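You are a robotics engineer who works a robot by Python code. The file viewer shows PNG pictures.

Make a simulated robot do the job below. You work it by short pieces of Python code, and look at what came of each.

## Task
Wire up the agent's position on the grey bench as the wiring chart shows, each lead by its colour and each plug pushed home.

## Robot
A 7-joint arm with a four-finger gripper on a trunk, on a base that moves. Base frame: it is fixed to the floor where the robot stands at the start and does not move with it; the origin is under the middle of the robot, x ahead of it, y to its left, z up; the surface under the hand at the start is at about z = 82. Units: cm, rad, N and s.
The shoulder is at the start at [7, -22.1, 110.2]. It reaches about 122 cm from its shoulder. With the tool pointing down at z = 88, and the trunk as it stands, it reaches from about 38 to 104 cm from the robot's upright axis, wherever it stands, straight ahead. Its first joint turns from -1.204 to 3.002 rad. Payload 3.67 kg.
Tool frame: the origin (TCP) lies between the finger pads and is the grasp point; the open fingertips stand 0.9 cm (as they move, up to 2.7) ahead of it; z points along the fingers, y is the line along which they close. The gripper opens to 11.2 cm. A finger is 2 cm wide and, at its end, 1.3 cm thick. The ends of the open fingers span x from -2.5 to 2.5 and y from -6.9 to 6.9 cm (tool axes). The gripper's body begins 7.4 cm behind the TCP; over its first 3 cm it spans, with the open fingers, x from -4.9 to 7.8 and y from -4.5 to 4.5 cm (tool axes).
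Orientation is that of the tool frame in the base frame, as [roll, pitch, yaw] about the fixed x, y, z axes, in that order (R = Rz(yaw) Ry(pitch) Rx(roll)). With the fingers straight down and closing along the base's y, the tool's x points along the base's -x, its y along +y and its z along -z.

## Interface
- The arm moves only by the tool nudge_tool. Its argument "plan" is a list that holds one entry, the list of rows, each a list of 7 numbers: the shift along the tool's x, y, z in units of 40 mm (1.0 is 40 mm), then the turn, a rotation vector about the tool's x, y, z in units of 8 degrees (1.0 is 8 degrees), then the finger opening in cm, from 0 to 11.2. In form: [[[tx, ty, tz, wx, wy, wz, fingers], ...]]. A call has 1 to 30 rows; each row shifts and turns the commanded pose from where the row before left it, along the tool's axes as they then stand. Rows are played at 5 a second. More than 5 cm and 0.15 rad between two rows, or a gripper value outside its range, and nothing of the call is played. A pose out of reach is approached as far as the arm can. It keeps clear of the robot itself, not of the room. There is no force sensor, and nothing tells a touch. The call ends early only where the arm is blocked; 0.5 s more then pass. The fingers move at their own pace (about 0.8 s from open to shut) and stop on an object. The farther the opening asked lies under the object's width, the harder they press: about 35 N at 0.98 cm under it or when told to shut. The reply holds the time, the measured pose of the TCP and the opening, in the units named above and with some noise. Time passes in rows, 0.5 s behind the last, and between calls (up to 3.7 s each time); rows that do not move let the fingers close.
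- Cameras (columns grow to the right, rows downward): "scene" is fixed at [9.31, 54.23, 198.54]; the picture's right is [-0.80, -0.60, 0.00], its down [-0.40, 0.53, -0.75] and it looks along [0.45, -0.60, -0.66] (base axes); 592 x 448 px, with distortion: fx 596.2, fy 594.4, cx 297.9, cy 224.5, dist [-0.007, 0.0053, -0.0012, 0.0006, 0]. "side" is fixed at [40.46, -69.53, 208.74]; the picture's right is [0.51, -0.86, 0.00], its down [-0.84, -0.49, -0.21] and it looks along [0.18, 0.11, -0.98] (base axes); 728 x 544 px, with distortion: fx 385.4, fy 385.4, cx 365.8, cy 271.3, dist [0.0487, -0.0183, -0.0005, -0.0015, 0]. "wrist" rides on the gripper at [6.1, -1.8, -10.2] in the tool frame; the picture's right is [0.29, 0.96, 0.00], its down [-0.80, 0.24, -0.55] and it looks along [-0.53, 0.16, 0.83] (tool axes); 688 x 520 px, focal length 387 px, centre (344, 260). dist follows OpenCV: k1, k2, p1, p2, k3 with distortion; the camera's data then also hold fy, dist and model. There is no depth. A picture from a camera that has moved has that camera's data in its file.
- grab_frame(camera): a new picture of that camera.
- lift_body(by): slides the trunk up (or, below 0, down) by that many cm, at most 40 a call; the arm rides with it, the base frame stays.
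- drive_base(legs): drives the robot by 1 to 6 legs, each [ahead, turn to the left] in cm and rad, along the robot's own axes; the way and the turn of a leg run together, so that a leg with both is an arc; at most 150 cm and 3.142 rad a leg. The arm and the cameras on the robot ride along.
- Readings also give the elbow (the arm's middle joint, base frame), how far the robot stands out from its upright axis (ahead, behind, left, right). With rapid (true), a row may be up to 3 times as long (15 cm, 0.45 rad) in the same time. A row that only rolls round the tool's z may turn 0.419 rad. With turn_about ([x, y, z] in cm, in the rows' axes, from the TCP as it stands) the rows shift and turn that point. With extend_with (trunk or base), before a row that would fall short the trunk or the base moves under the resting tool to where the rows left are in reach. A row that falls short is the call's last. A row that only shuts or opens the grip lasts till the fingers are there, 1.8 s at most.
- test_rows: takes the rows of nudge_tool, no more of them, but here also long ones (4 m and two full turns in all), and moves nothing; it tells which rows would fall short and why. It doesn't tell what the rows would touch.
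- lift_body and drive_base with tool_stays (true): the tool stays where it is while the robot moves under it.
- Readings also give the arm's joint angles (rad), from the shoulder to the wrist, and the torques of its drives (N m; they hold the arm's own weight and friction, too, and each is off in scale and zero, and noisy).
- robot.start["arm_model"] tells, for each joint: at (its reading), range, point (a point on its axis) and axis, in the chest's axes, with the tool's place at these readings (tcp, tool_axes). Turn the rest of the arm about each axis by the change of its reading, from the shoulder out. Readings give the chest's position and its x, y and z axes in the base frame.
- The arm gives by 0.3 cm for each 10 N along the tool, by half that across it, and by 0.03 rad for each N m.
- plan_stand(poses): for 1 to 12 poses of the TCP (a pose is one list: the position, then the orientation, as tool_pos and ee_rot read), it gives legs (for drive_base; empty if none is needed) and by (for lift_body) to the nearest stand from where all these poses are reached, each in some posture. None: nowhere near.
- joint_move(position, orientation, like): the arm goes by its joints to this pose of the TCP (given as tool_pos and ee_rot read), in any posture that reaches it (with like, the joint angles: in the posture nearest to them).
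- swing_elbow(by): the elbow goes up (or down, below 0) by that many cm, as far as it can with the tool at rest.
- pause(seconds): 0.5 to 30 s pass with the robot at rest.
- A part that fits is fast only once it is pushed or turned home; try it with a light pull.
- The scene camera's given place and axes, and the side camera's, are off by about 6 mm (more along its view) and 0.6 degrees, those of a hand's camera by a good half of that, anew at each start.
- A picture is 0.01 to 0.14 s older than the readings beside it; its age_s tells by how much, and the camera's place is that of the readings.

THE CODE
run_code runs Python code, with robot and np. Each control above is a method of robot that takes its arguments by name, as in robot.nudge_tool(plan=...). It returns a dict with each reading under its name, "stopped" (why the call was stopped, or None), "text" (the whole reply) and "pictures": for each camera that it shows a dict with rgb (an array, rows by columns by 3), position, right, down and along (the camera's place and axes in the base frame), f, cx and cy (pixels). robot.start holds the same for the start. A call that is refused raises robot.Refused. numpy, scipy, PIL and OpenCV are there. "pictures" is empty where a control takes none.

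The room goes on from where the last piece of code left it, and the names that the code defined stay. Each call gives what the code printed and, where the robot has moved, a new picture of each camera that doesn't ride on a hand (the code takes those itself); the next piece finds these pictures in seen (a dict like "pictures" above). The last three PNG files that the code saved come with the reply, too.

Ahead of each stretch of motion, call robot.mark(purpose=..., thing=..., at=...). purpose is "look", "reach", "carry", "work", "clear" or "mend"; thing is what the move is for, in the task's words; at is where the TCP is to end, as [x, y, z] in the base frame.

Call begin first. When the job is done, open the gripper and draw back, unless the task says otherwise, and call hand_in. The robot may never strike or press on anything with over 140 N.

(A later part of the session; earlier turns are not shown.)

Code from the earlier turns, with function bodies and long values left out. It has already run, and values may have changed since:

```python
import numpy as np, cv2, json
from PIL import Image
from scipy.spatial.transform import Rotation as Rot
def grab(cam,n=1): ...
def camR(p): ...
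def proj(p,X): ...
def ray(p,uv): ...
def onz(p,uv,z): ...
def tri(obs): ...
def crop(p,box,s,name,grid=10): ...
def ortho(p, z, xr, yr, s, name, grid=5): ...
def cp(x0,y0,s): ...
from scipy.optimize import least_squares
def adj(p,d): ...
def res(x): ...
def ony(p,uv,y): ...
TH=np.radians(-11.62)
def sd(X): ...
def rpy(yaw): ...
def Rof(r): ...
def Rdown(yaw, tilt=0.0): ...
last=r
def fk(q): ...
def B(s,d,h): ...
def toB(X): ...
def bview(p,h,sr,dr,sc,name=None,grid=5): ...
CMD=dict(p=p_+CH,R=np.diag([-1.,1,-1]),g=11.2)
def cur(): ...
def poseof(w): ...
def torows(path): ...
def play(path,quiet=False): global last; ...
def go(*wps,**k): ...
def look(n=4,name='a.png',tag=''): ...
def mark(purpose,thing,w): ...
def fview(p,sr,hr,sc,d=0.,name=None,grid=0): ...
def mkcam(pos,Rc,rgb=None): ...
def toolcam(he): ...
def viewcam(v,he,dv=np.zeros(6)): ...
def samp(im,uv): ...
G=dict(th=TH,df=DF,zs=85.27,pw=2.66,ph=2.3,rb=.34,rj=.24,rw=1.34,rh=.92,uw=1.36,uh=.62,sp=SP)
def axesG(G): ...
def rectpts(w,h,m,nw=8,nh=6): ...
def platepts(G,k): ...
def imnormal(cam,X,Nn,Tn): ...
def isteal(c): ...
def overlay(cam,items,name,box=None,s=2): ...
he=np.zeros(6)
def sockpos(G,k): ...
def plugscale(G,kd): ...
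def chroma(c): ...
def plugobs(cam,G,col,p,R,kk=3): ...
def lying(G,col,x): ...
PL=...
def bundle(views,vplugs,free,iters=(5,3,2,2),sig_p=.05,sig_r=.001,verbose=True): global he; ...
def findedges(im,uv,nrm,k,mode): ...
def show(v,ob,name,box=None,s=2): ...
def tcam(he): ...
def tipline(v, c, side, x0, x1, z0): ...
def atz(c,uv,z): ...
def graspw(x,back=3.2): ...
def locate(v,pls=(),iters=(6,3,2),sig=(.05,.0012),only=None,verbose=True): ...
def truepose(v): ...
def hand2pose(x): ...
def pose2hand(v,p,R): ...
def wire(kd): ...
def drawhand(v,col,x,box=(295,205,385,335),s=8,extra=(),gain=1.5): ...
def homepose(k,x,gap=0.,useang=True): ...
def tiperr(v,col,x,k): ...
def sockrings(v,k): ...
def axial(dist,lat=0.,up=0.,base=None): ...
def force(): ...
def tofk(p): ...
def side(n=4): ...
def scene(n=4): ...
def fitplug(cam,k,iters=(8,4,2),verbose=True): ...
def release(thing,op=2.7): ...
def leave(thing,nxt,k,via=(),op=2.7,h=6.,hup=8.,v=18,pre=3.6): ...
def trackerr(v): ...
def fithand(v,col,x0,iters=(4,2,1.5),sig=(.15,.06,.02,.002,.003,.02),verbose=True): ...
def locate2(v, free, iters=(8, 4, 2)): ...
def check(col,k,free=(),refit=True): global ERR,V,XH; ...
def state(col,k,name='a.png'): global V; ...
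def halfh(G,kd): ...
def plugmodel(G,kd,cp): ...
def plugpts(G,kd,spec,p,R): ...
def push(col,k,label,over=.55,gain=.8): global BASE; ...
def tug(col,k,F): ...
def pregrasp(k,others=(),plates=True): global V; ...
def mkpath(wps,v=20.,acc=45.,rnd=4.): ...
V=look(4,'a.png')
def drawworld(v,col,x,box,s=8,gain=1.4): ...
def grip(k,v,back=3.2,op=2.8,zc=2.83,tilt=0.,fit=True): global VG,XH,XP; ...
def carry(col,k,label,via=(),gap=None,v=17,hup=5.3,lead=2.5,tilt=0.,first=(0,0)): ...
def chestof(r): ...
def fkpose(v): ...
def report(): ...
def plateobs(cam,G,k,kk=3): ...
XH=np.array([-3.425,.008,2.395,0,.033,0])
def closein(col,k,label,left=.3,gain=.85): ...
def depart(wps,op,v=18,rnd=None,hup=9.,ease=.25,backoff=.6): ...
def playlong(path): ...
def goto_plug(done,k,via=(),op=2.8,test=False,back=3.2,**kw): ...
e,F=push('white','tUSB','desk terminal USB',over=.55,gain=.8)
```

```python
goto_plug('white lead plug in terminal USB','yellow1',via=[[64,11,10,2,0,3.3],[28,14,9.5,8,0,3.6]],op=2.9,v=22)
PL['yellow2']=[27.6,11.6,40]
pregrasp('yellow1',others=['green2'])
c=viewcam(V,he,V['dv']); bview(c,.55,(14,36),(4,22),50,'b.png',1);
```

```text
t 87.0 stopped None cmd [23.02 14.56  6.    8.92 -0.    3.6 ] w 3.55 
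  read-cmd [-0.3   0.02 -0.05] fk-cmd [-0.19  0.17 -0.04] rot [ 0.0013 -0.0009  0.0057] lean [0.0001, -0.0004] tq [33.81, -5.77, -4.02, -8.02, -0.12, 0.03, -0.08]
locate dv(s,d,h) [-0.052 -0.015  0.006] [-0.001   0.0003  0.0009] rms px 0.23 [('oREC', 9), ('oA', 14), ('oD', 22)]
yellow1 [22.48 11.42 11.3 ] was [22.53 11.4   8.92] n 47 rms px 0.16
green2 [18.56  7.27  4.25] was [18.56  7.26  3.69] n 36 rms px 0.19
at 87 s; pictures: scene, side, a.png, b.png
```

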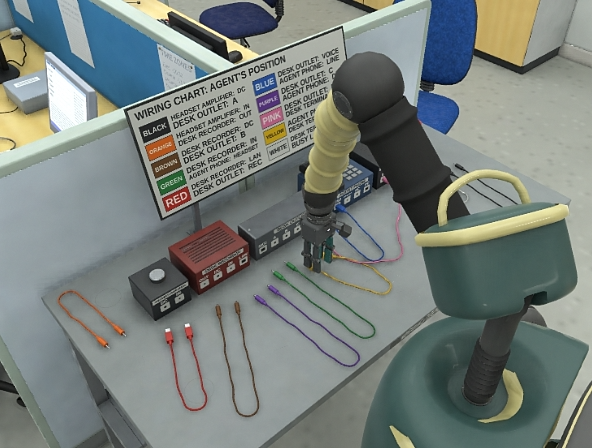

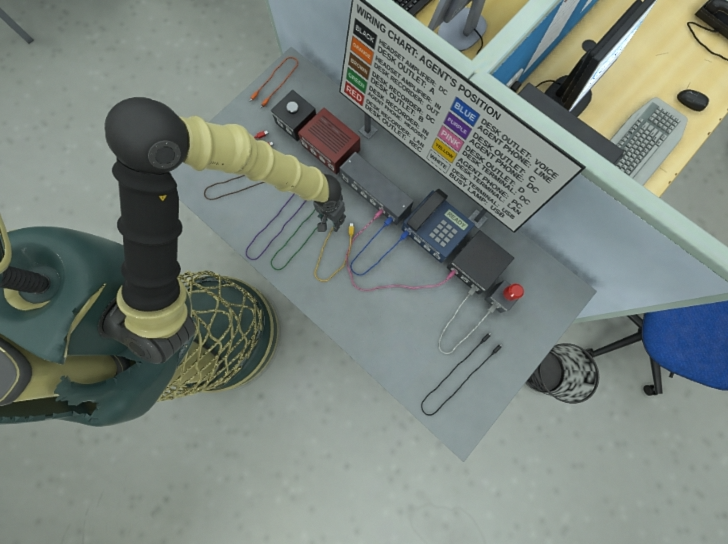

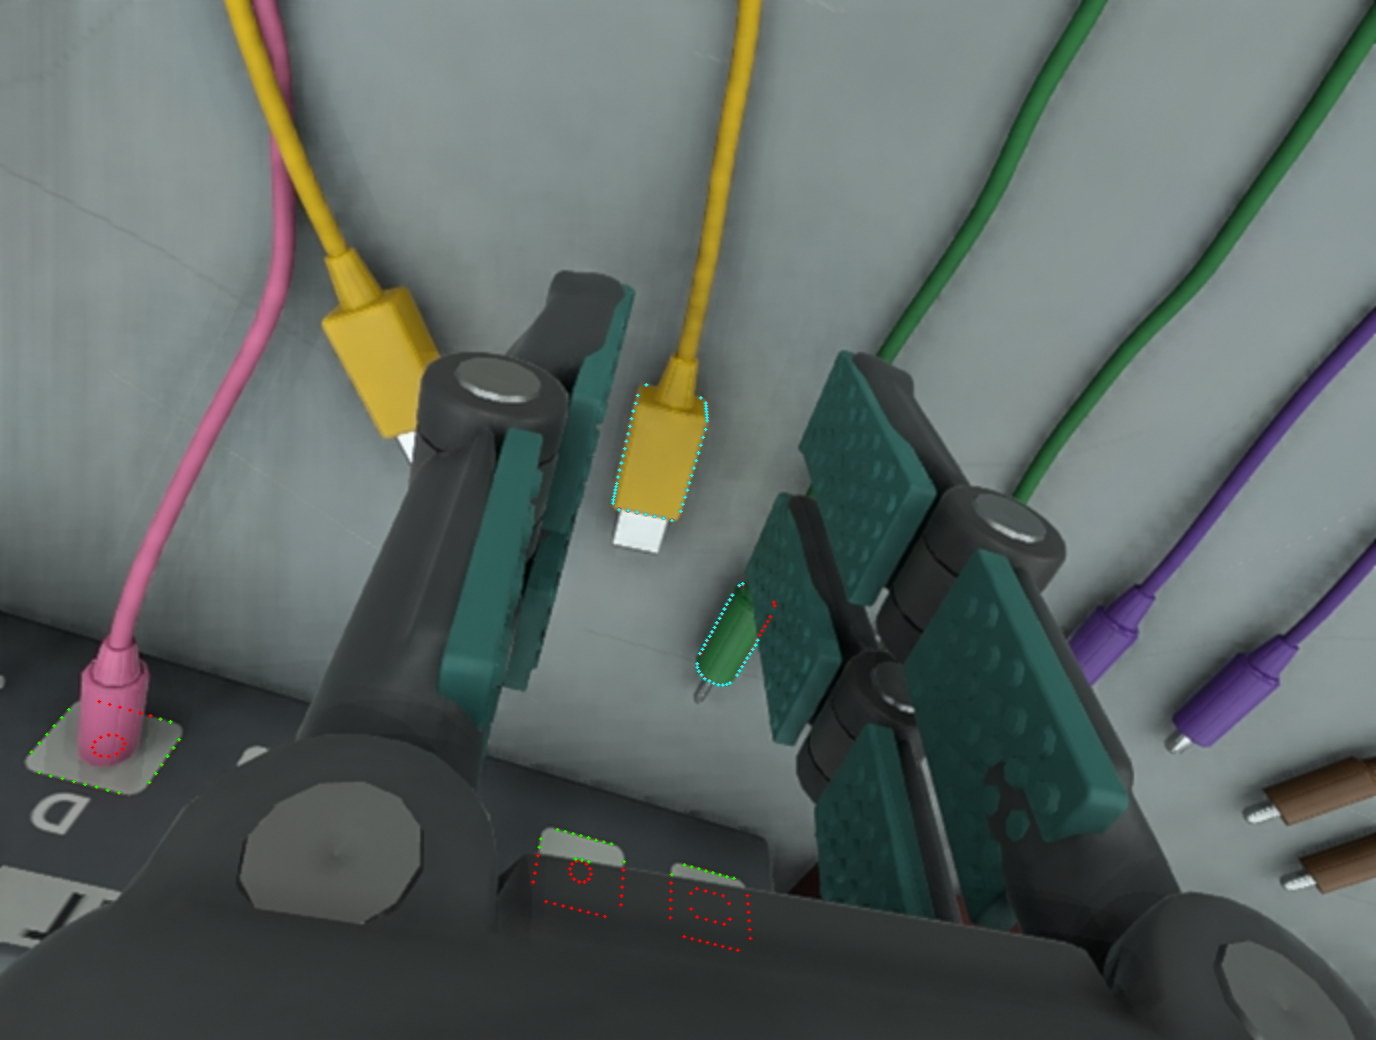

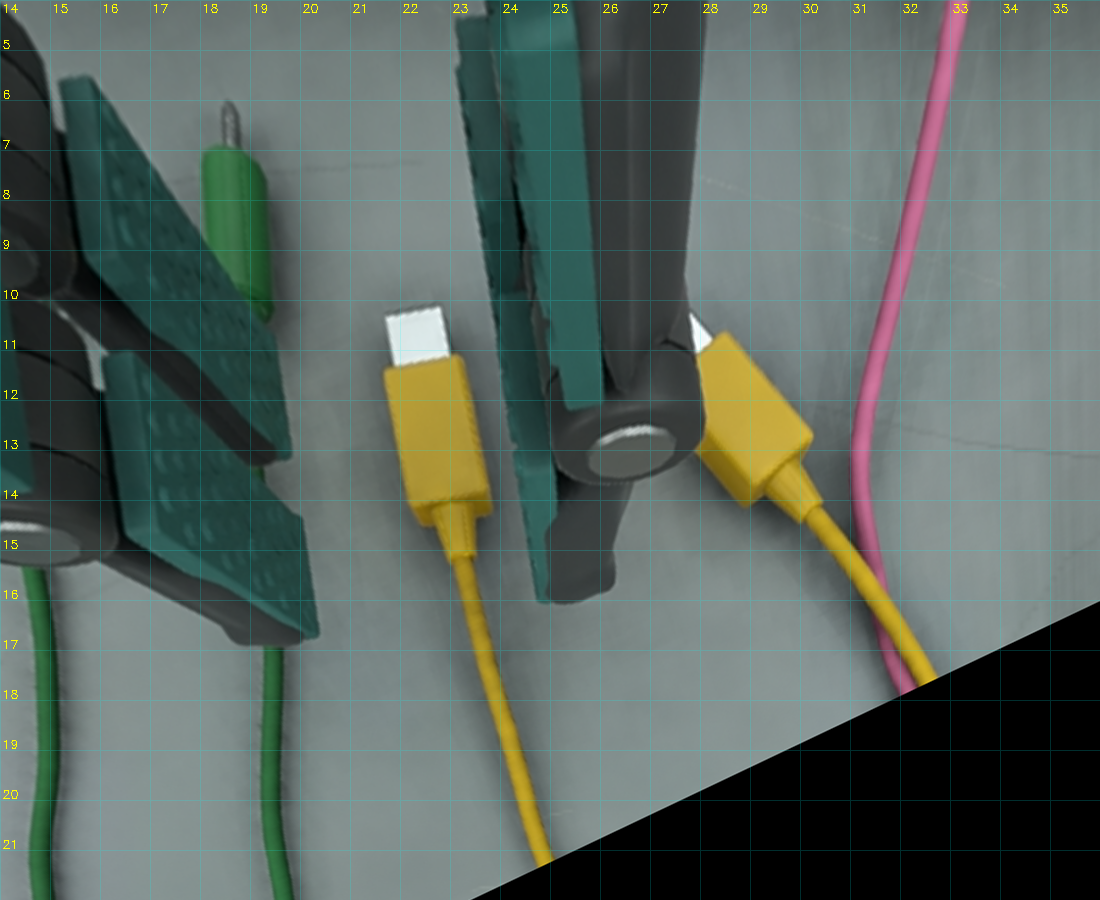

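```python
grip('yellow1',V,back=3.2,op=2.7,zc=2.83)
assert 1.45<last['gripper_width']<1.8
carry('yellow','pPC','agent phone PC',via=[[36,21,15,8],[54,14,10,0]],hup=11,first=(0,3))
check('yellow','pPC')
```

```text
t 88.7 stopped None cmd [23.27 14.48  2.55 11.3  -0.    0.  ] w 1.62 
  read-cmd [-0.22 -0.12  0.07] fk-cmd [-0.19 -0.13  0.2 ] rot [-0.      0.0012  0.0022] lean [0.0002, -0.0004] tq [34.31, -6.39, -3.02, -6.68, -0.11, 0.22, -0.03]
as it lay [-2.969e+00 -2.000e-02  2.290e+00  1.000e-03 -2.000e-03  1.000e-03] tcp over bench by joints 2.946 by command 2.780
in hand [-2.958e+00 -1.400e-02  2.289e+00  0.000e+00 -2.000e-03 -7.000e-03] prior [-2.969e+00  0.000e+00  2.290e+00  0.000e+00 -2.000e-03  0.000e+00] n 24 rms px 0.16
t 92.9 stopped None cmd [56.23  5.73  5.17 -0.22 -0.    0.  ] w 1.59 
  read-cmd [-0.07 -0.23 -0.04] fk-cmd [ 0.06 -0.12  0.1 ] rot [ 0.0019 -0.0017 -0.0016] lean [0.0004, -0.0008] tq [36.87, -20.92, -3.76, -11.19, -0.18, 0.2, -0.01]
locate dv(s,d,h) [-0.039  0.096 -0.046] [0.0006 0.0004 0.0008] rms px 0.2 [('oVOICE', 10), ('pLINE', 21), ('pPC', 12), ('tDC', 22), ('tLAN', 24)]
in hand [-2.982e+00 -1.500e-02  2.286e+00 -0.000e+00 -2.000e-03 -4.000e-03] prior [-2.958e+00 -1.400e-02  2.289e+00  0.000e+00 -2.000e-03 -7.000e-03] n 24 rms px 0.21
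tip: right 0.025 up 0.006 | shoulder gap 1.952 | roll -0.08 pitch(down) -0.17 yaw(left) -0.10
force [-0.6  0.1]
at 93 s; pictures: scene, side, a.png, b.png
```

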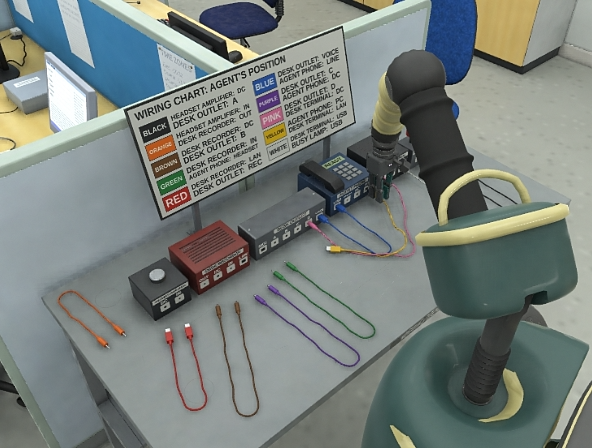

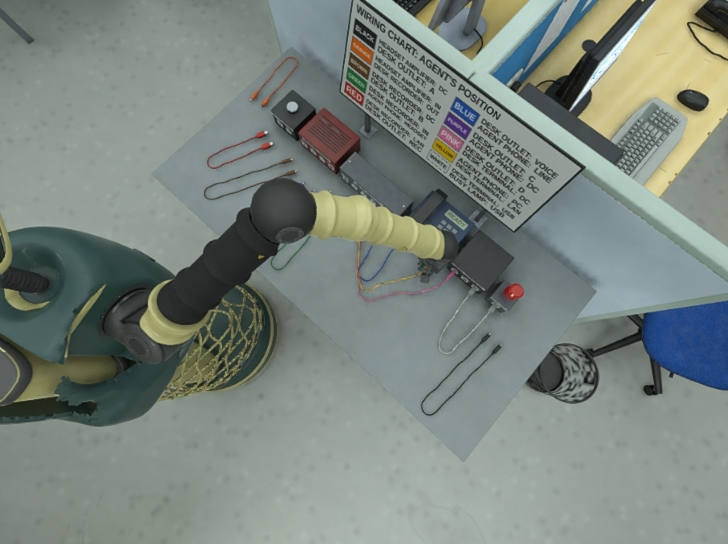

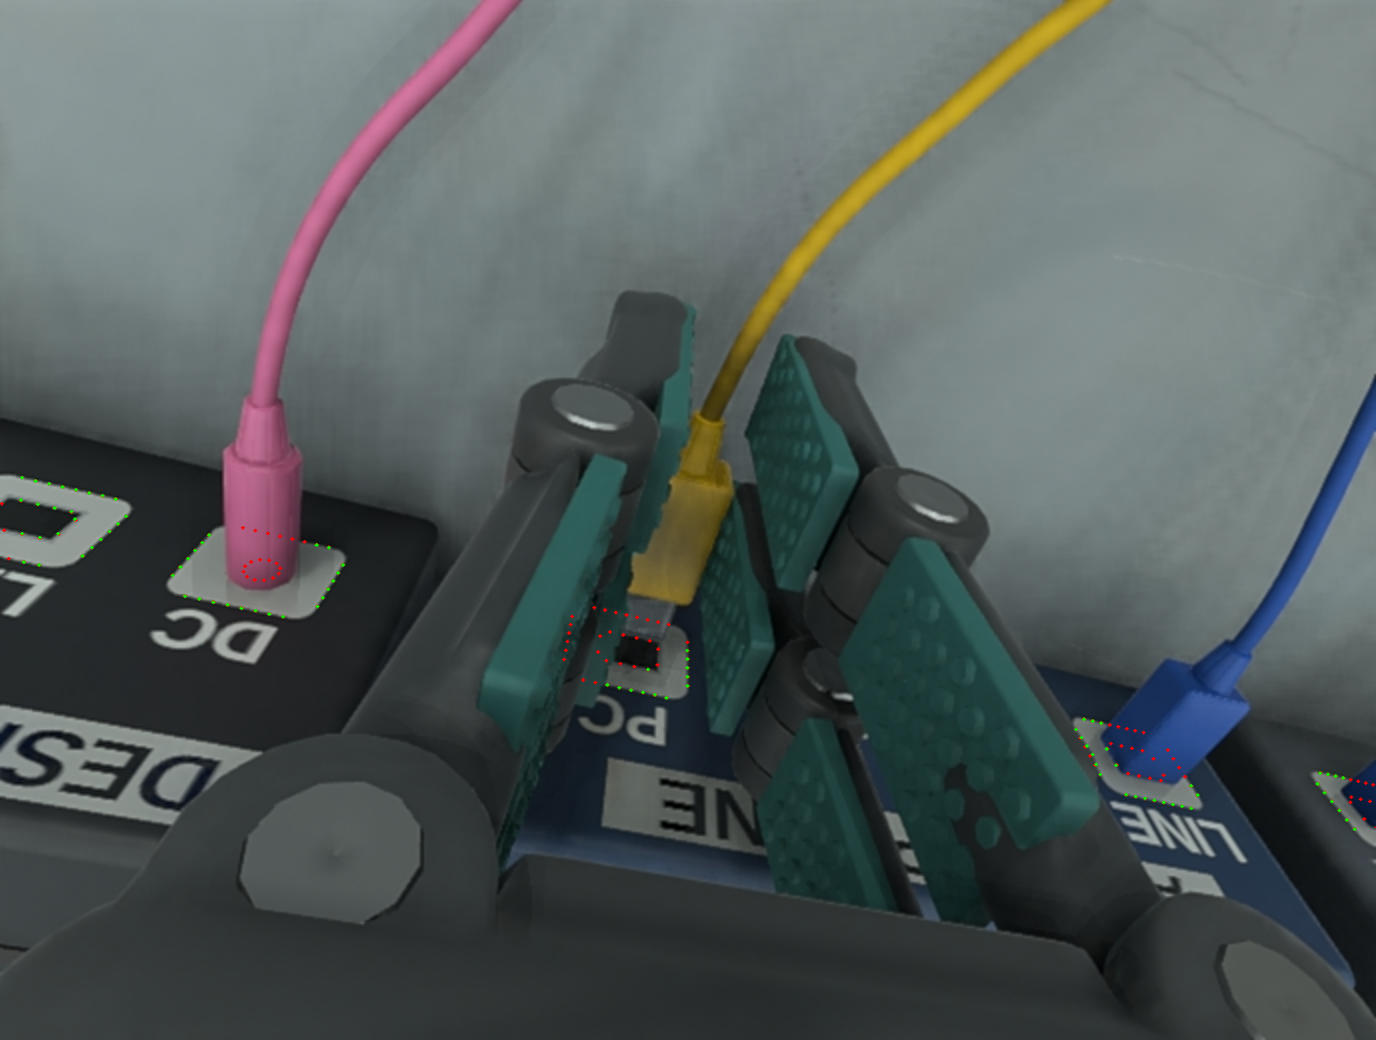

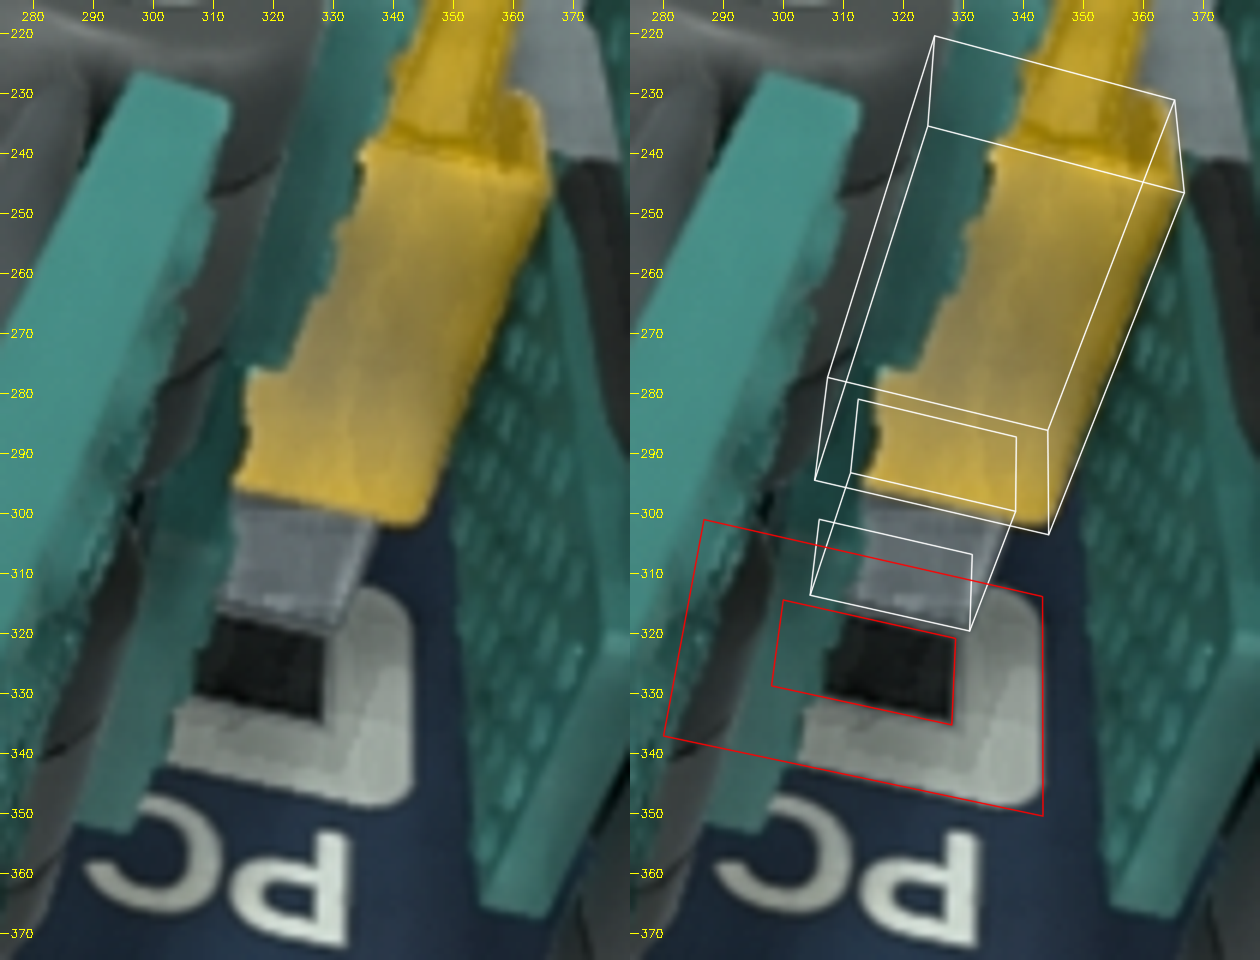

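```python
e,F=push('yellow','pPC','agent phone PC',over=.55,gain=.8)
if abs(e[1])<.09 and F[0]>9: tug('yellow','pPC',F)
SS=scene(8); bview(SS,.5,(15,68),(0,36),26,'c.png',1);
```

```text
t 94.4 stopped None cmd [56.22  3.22  5.16 -0.22 -0.    0.  ] w 1.59 
  read-cmd [-0.03  0.39  0.07] fk-cmd [ 0.02  0.41 -0.02] rot [ 0.0005  0.0115 -0.0015] lean [-0.0009, -0.0003] tq [39.57, -24.92, 3.31, -19.08, 1.64, 2.4, 0.0]
tip: right -0.006 up -0.008 | shoulder gap 0.056 | roll -0.01 pitch(down) 0.54 yaw(left) -0.18
force [13.4 -1.2]
t 95.0 stopped None cmd [56.21  4.07  5.16 -0.22 -0.    0.  ] w 1.59 
  read-cmd [-0.04 -0.43  0.02] fk-cmd [ 0.04 -0.18  0.09] rot [ 0.004  -0.0024  0.0001] lean [0.0005, -0.001] tq [35.06, -20.53, -2.63, -8.29, -0.07, -1.64, -0.11]
tip: right -0.017 up 0.015 | shoulder gap 0.062 | roll -0.18 pitch(down) -0.21 yaw(left) -0.18
force [-4.9 -6.2]
at 95 s; pictures: scene, side, a.png, b.png, c.png
```

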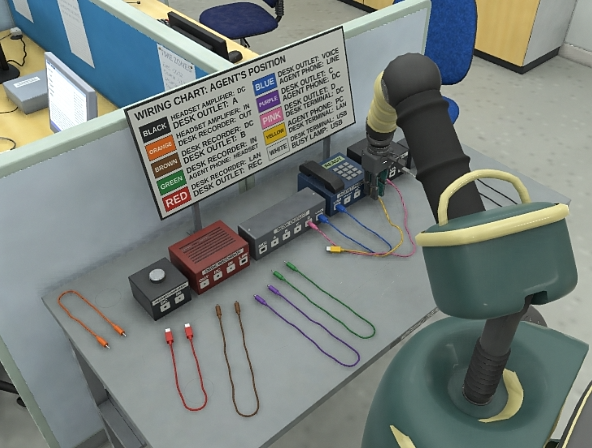

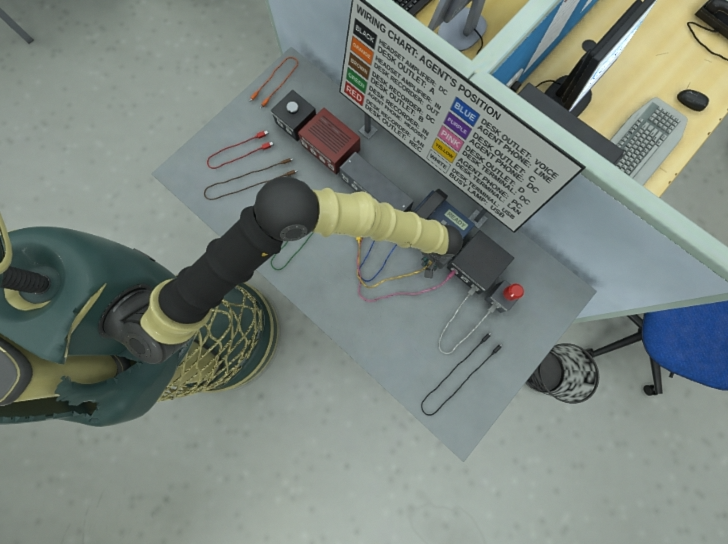

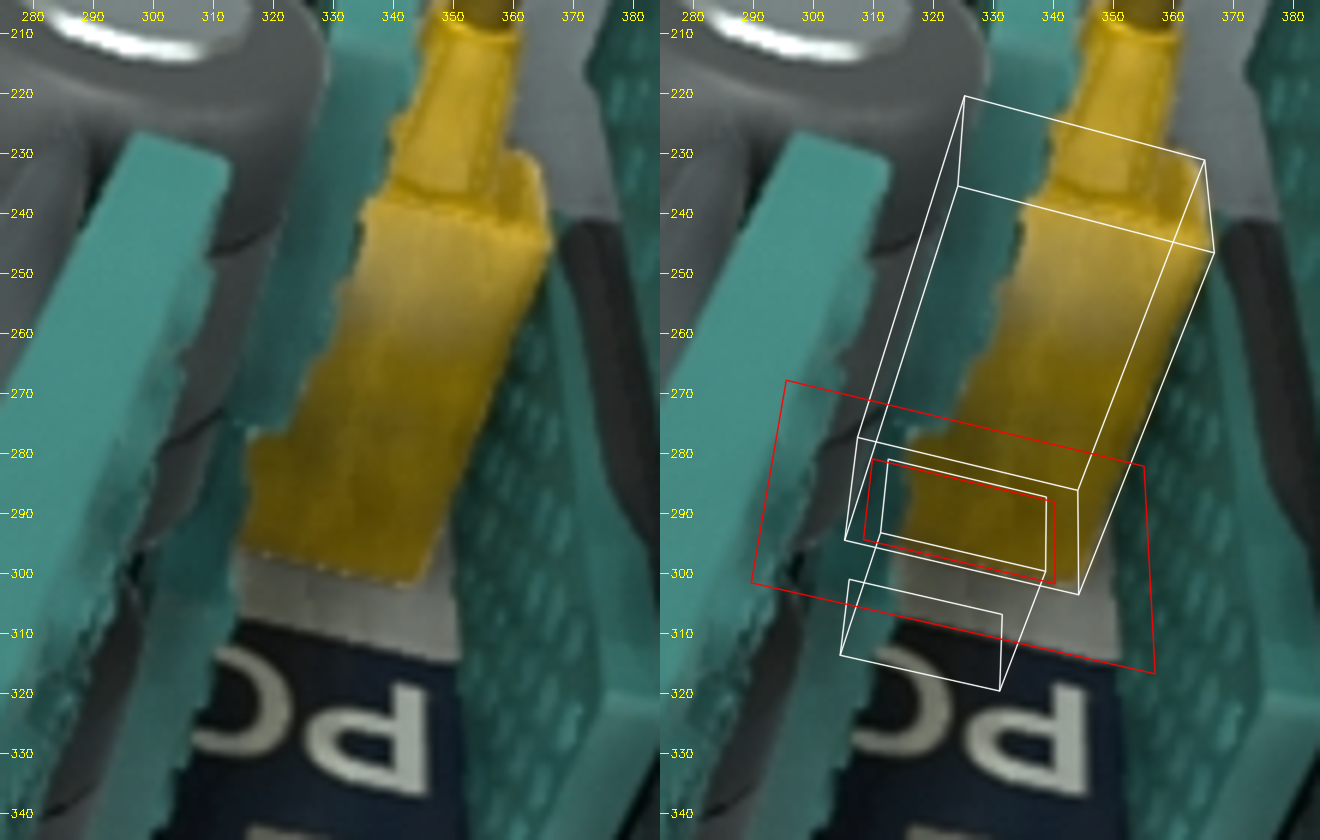

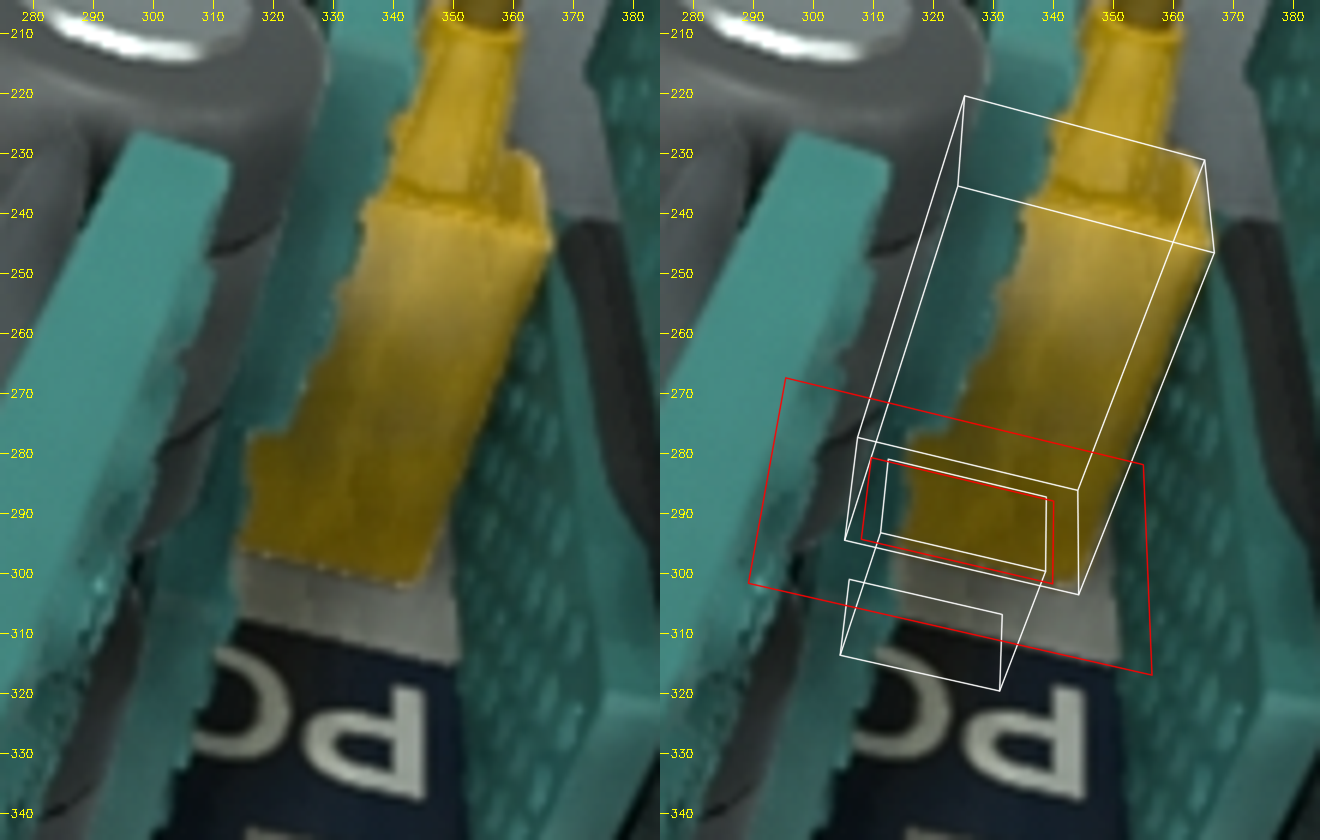

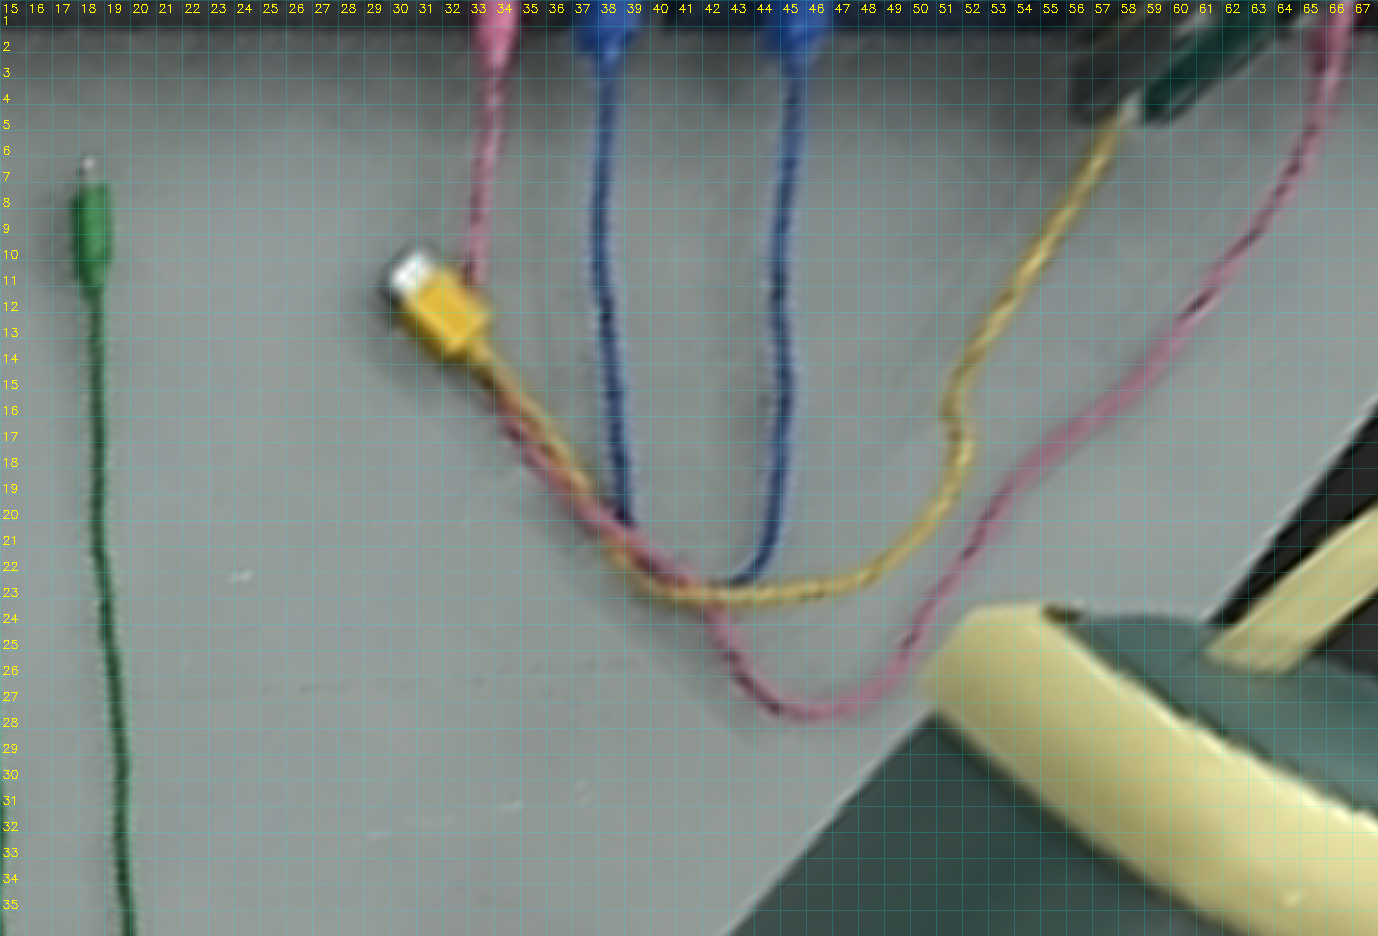

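```python
PL['yellow2']=[30.6,11.7,42]
g=graspw(PL['yellow2']); tgt=[g[0],g[1],7.5,42,0,4.2]
path=depart([[48,11,10,12,0,3.6],tgt],2.9,v=20)
mark('reach','second yellow lead plug',tgt); playlong(path)
V=look(6,'a.png'); ob=locate(V,sig=(.06,.0012))
SS=scene(6); DS=side(6)
Image.fromarray(np.hstack([crop(V,(270,110,420,300),5,None),crop(SS,(305,225,365,275),12,None)[:0].reshape(950,0,3) if False else np.pad(crop(SS,(305,225,365,275),12,None),((0,350),(0,0),(0,0)))])).save('b.png')
```

```text
t 98.1 stopped None cmd [32.74 14.08  7.5  42.   -0.    4.2 ] w 4.19 
  read-cmd [-0.2  -0.16 -0.18] fk-cmd [-0.15 -0.06 -0.09] rot [0.0049 0.0003 0.0077] lean [-0.0001, -0.0006] tq [30.64, -12.72, -0.77, -9.26, 0.12, 0.21, -0.01]
locate dv(s,d,h) [-0.061  0.049  0.024] [-0.0003  0.0001  0.0007] rms px 0.14 [('oD', 23), ('oVOICE', 21)]
at 98 s; pictures: scene, side, a.png, b.png
```

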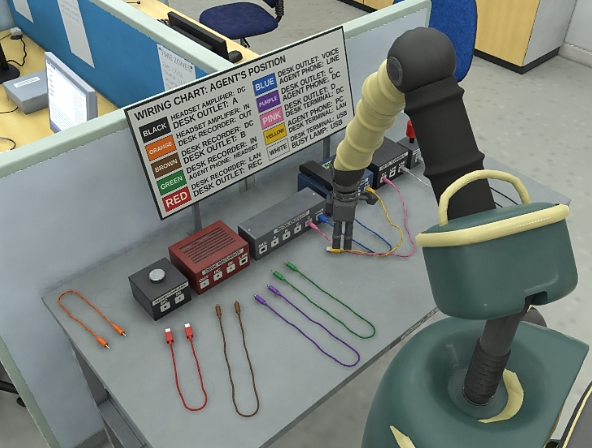

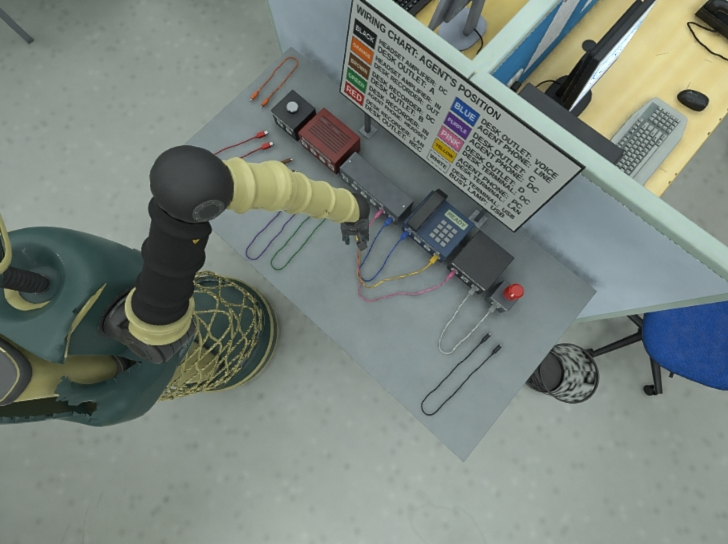

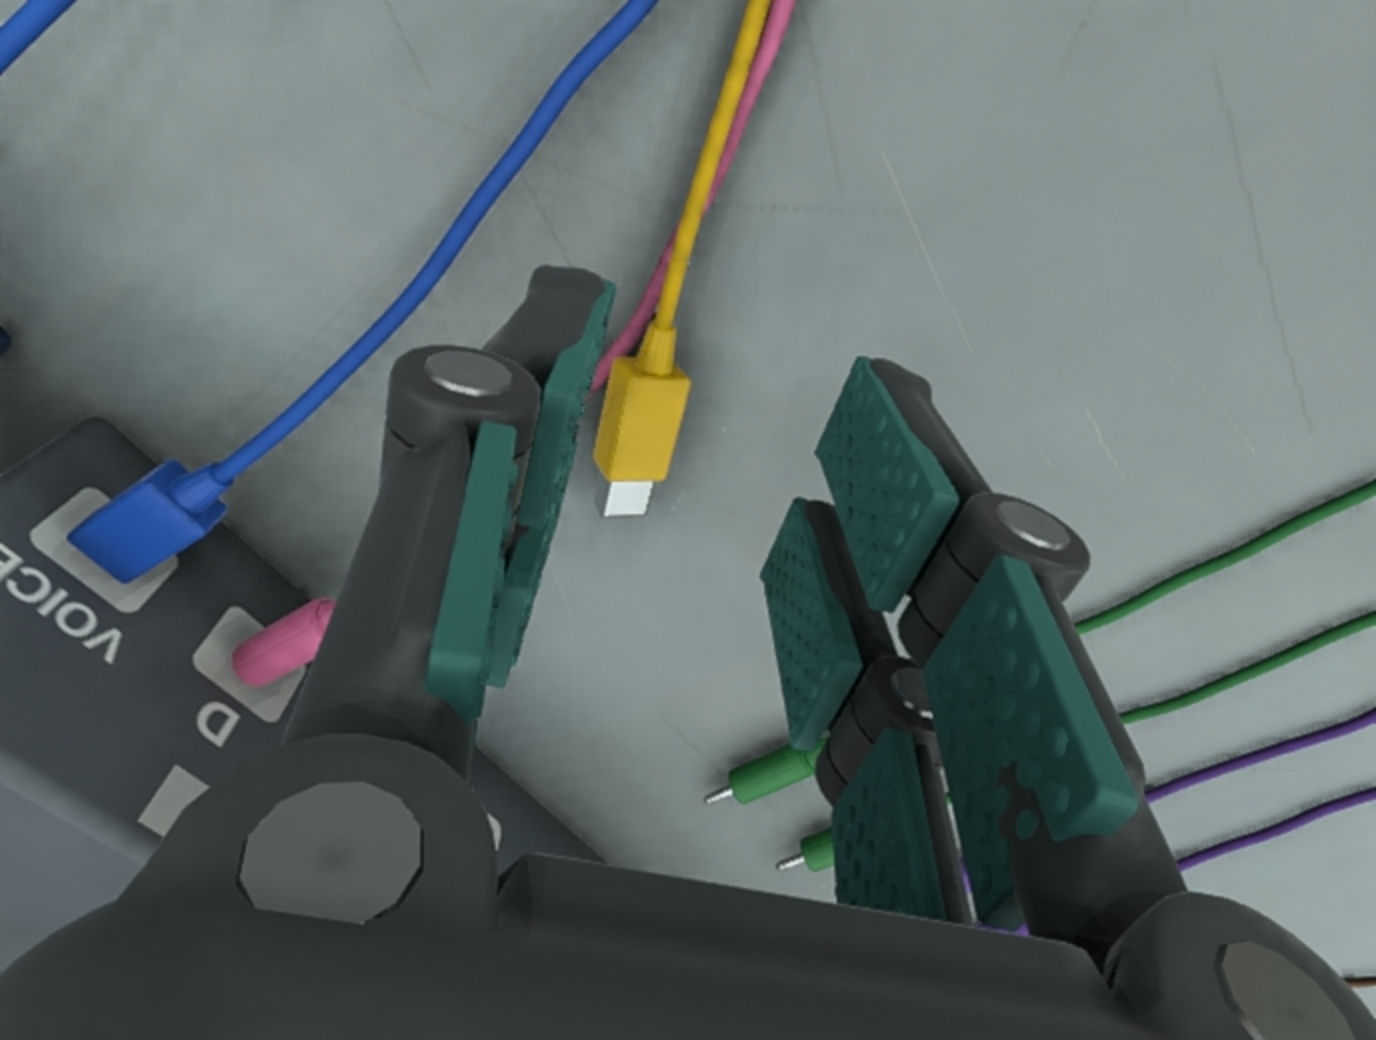

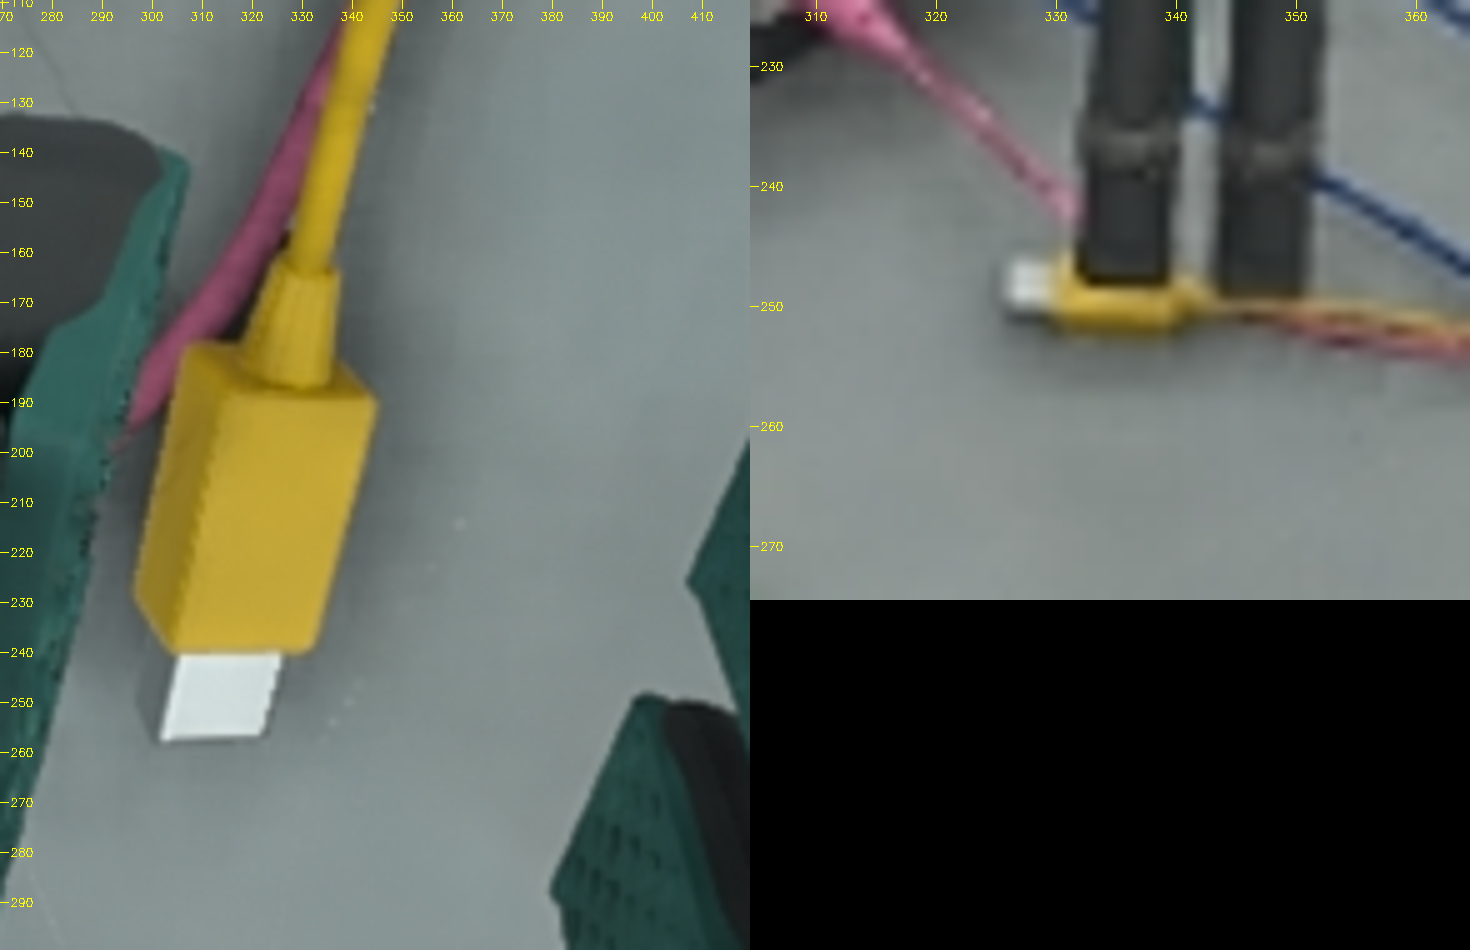

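```python
c=viewcam(V,he,V['dv']); q=cp(270,110,5); w_,h_,L_=G['r_w']/2-.03,G['r_h']/2-.03,G['r_L']
M=np.array([[-L_+.03,-w_,h_],[-L_+.03,w_,h_],[-.03,w_,h_],[-.03,-w_,h_],[-L_+.03,-w_,-h_],[-.03,-w_,-h_],[1.1,-.56,.4],[1.1,.56,.4],[1.1,-.56,-.4]])
U=np.array([q(232,393),q(377,398),q(316,652),q(172,651),q(184,345),q(134,595),q(161,741),q(265,735),q(138,697)])
qs=cp(305,225,12)
def p6(x): return B(x[0],x[1],0)*[1,1,0]+[0,0,G['zb']+x[2]],Rot.from_euler('xyz',[x[3],x[4],TH+x[5]]).as_matrix()
def f(x):
    p,R=p6(x); return np.r_[(proj(c,p+M@R.T)-U).ravel()/.7,(proj(SS,p+R@[.55,0,.2])-qs(1028-750,285))/.5]
s=least_squares(f,[30.6,11.7,.8,-.4,0,.7]); x6=s.x; p,R=p6(x6)
print(np.round(x6[:3],2),np.round(np.degrees(x6[3:]),1),np.round(s.fun,1))
print('corner heights',np.round([(p+R@[a,b*.787,-.56])[2]-G['zb'] for a in(0,-2.74) for b in(-1,1)],2))
# full edge fit too
xh=fithand(V,'yellow',pose2hand(V,p,R),sig=(.3,.3,.1,.3,.3,.2))
Image.fromarray(drawhand(V,'yellow',pose2hand(V,p,R),box=(280,150,365,270),s=8,gain=1.1)).save('a.png')
im1=bview(c,.3,(25,42),(4,24),42,None,1); im2=bview(SS,.3,(25,42),(4,24),42,None,1); Image.fromarray(np.hstack([im1,im2])).save('b.png')
```

```text
[30.96 11.18  0.84] [-25.8  -2.2  44.4] [-0.7 -0.1  0.2  0.6 -1.1 -1.1  0.1  0.1  0.7 -0.3  0.1  0.2  1.  -0.
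  0.   0.4 -0.4  0.2  0.7  0. ]
corner heights [ 0.68 -0.01  0.57 -0.11]
in hand [-3.219 -0.697  6.799 -0.421 -0.036  0.046] prior [-3.203 -0.71   6.798 -0.446 -0.039  0.048] n 23 rms px 0.07
at 98 s; pictures: a.png, b.png
```

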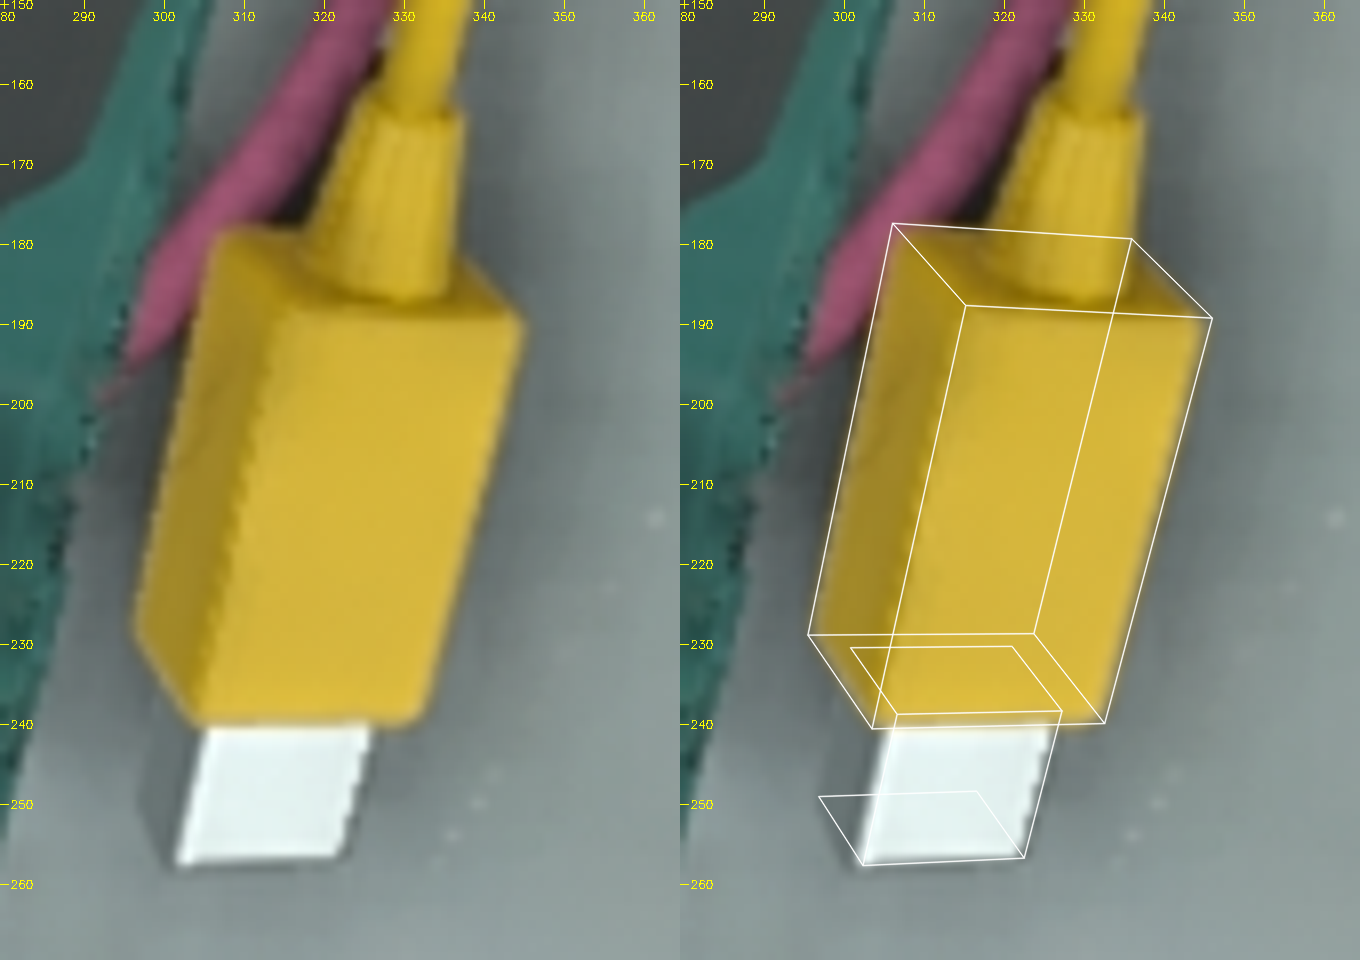

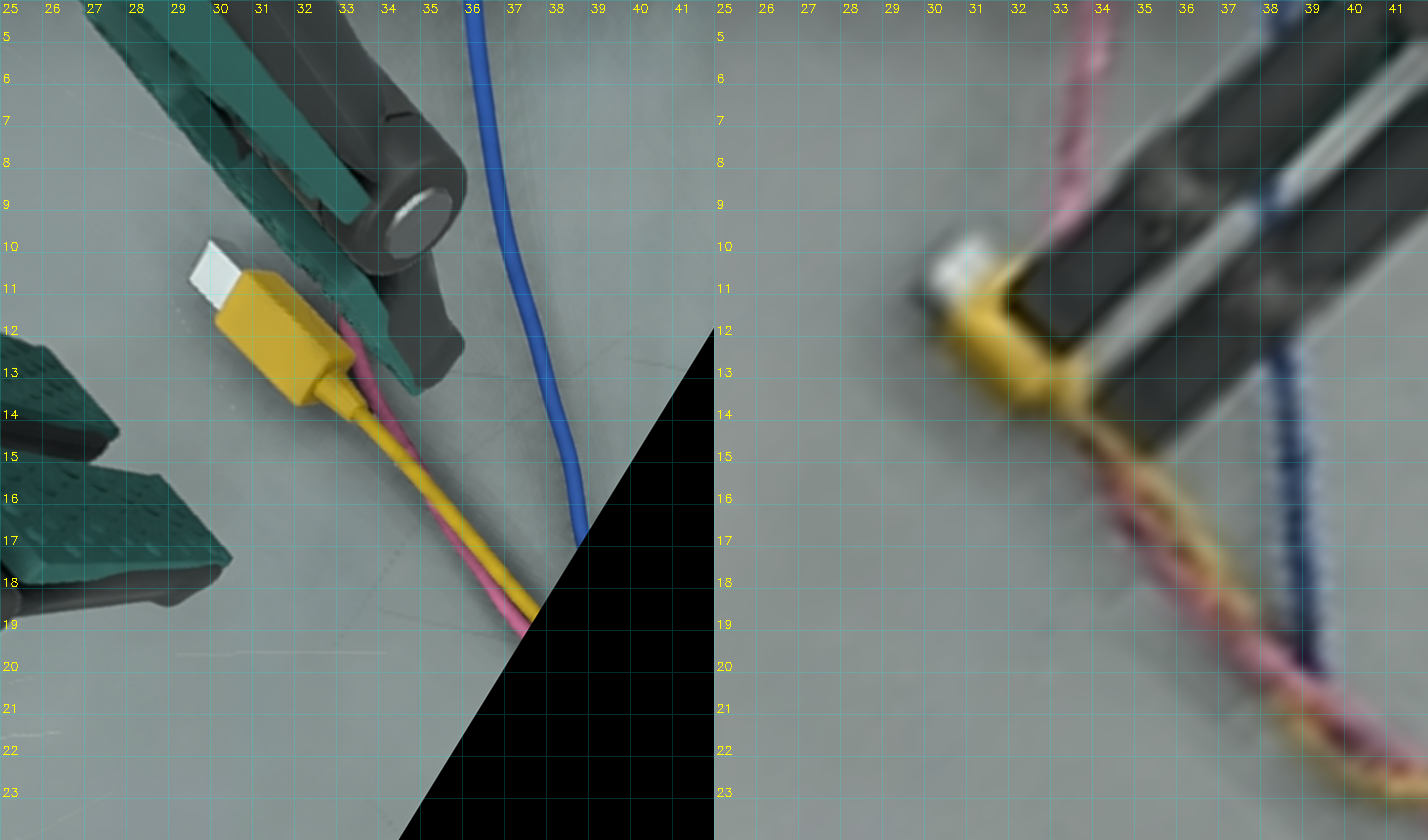

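```python
PL['yellow2']=[30.96,11.18,44.4]
grip('yellow2',V,back=3.2,op=2.8,zc=3.13,fit=False)
Image.fromarray(VG['rgb']).resize((1376,1040),Image.BICUBIC).save('a.png')
Image.fromarray(drawhand(VG,'yellow',XH,box=(290,205,385,335),s=7,gain=1.2)).save('b.png')
```

```text
t 100.0 stopped None cmd [33.35 13.47  2.85 44.4  -0.    0.  ] w 1.68 
  read-cmd [ 0.04 -0.24 -0.01] fk-cmd [-0.06 -0.09  0.21] rot [ 0.0021 -0.0032 -0.0021] lean [0.0001, -0.0003] tq [32.13, -13.8, -0.48, -7.85, -0.15, -0.08, 0.13]
as it lay [-3.189e+00  4.500e-02  2.616e+00  2.000e-03  3.000e-03 -3.000e-03] tcp over bench by joints 3.277 by command 3.080
at 100 s; pictures: scene, side, a.png, b.png
```

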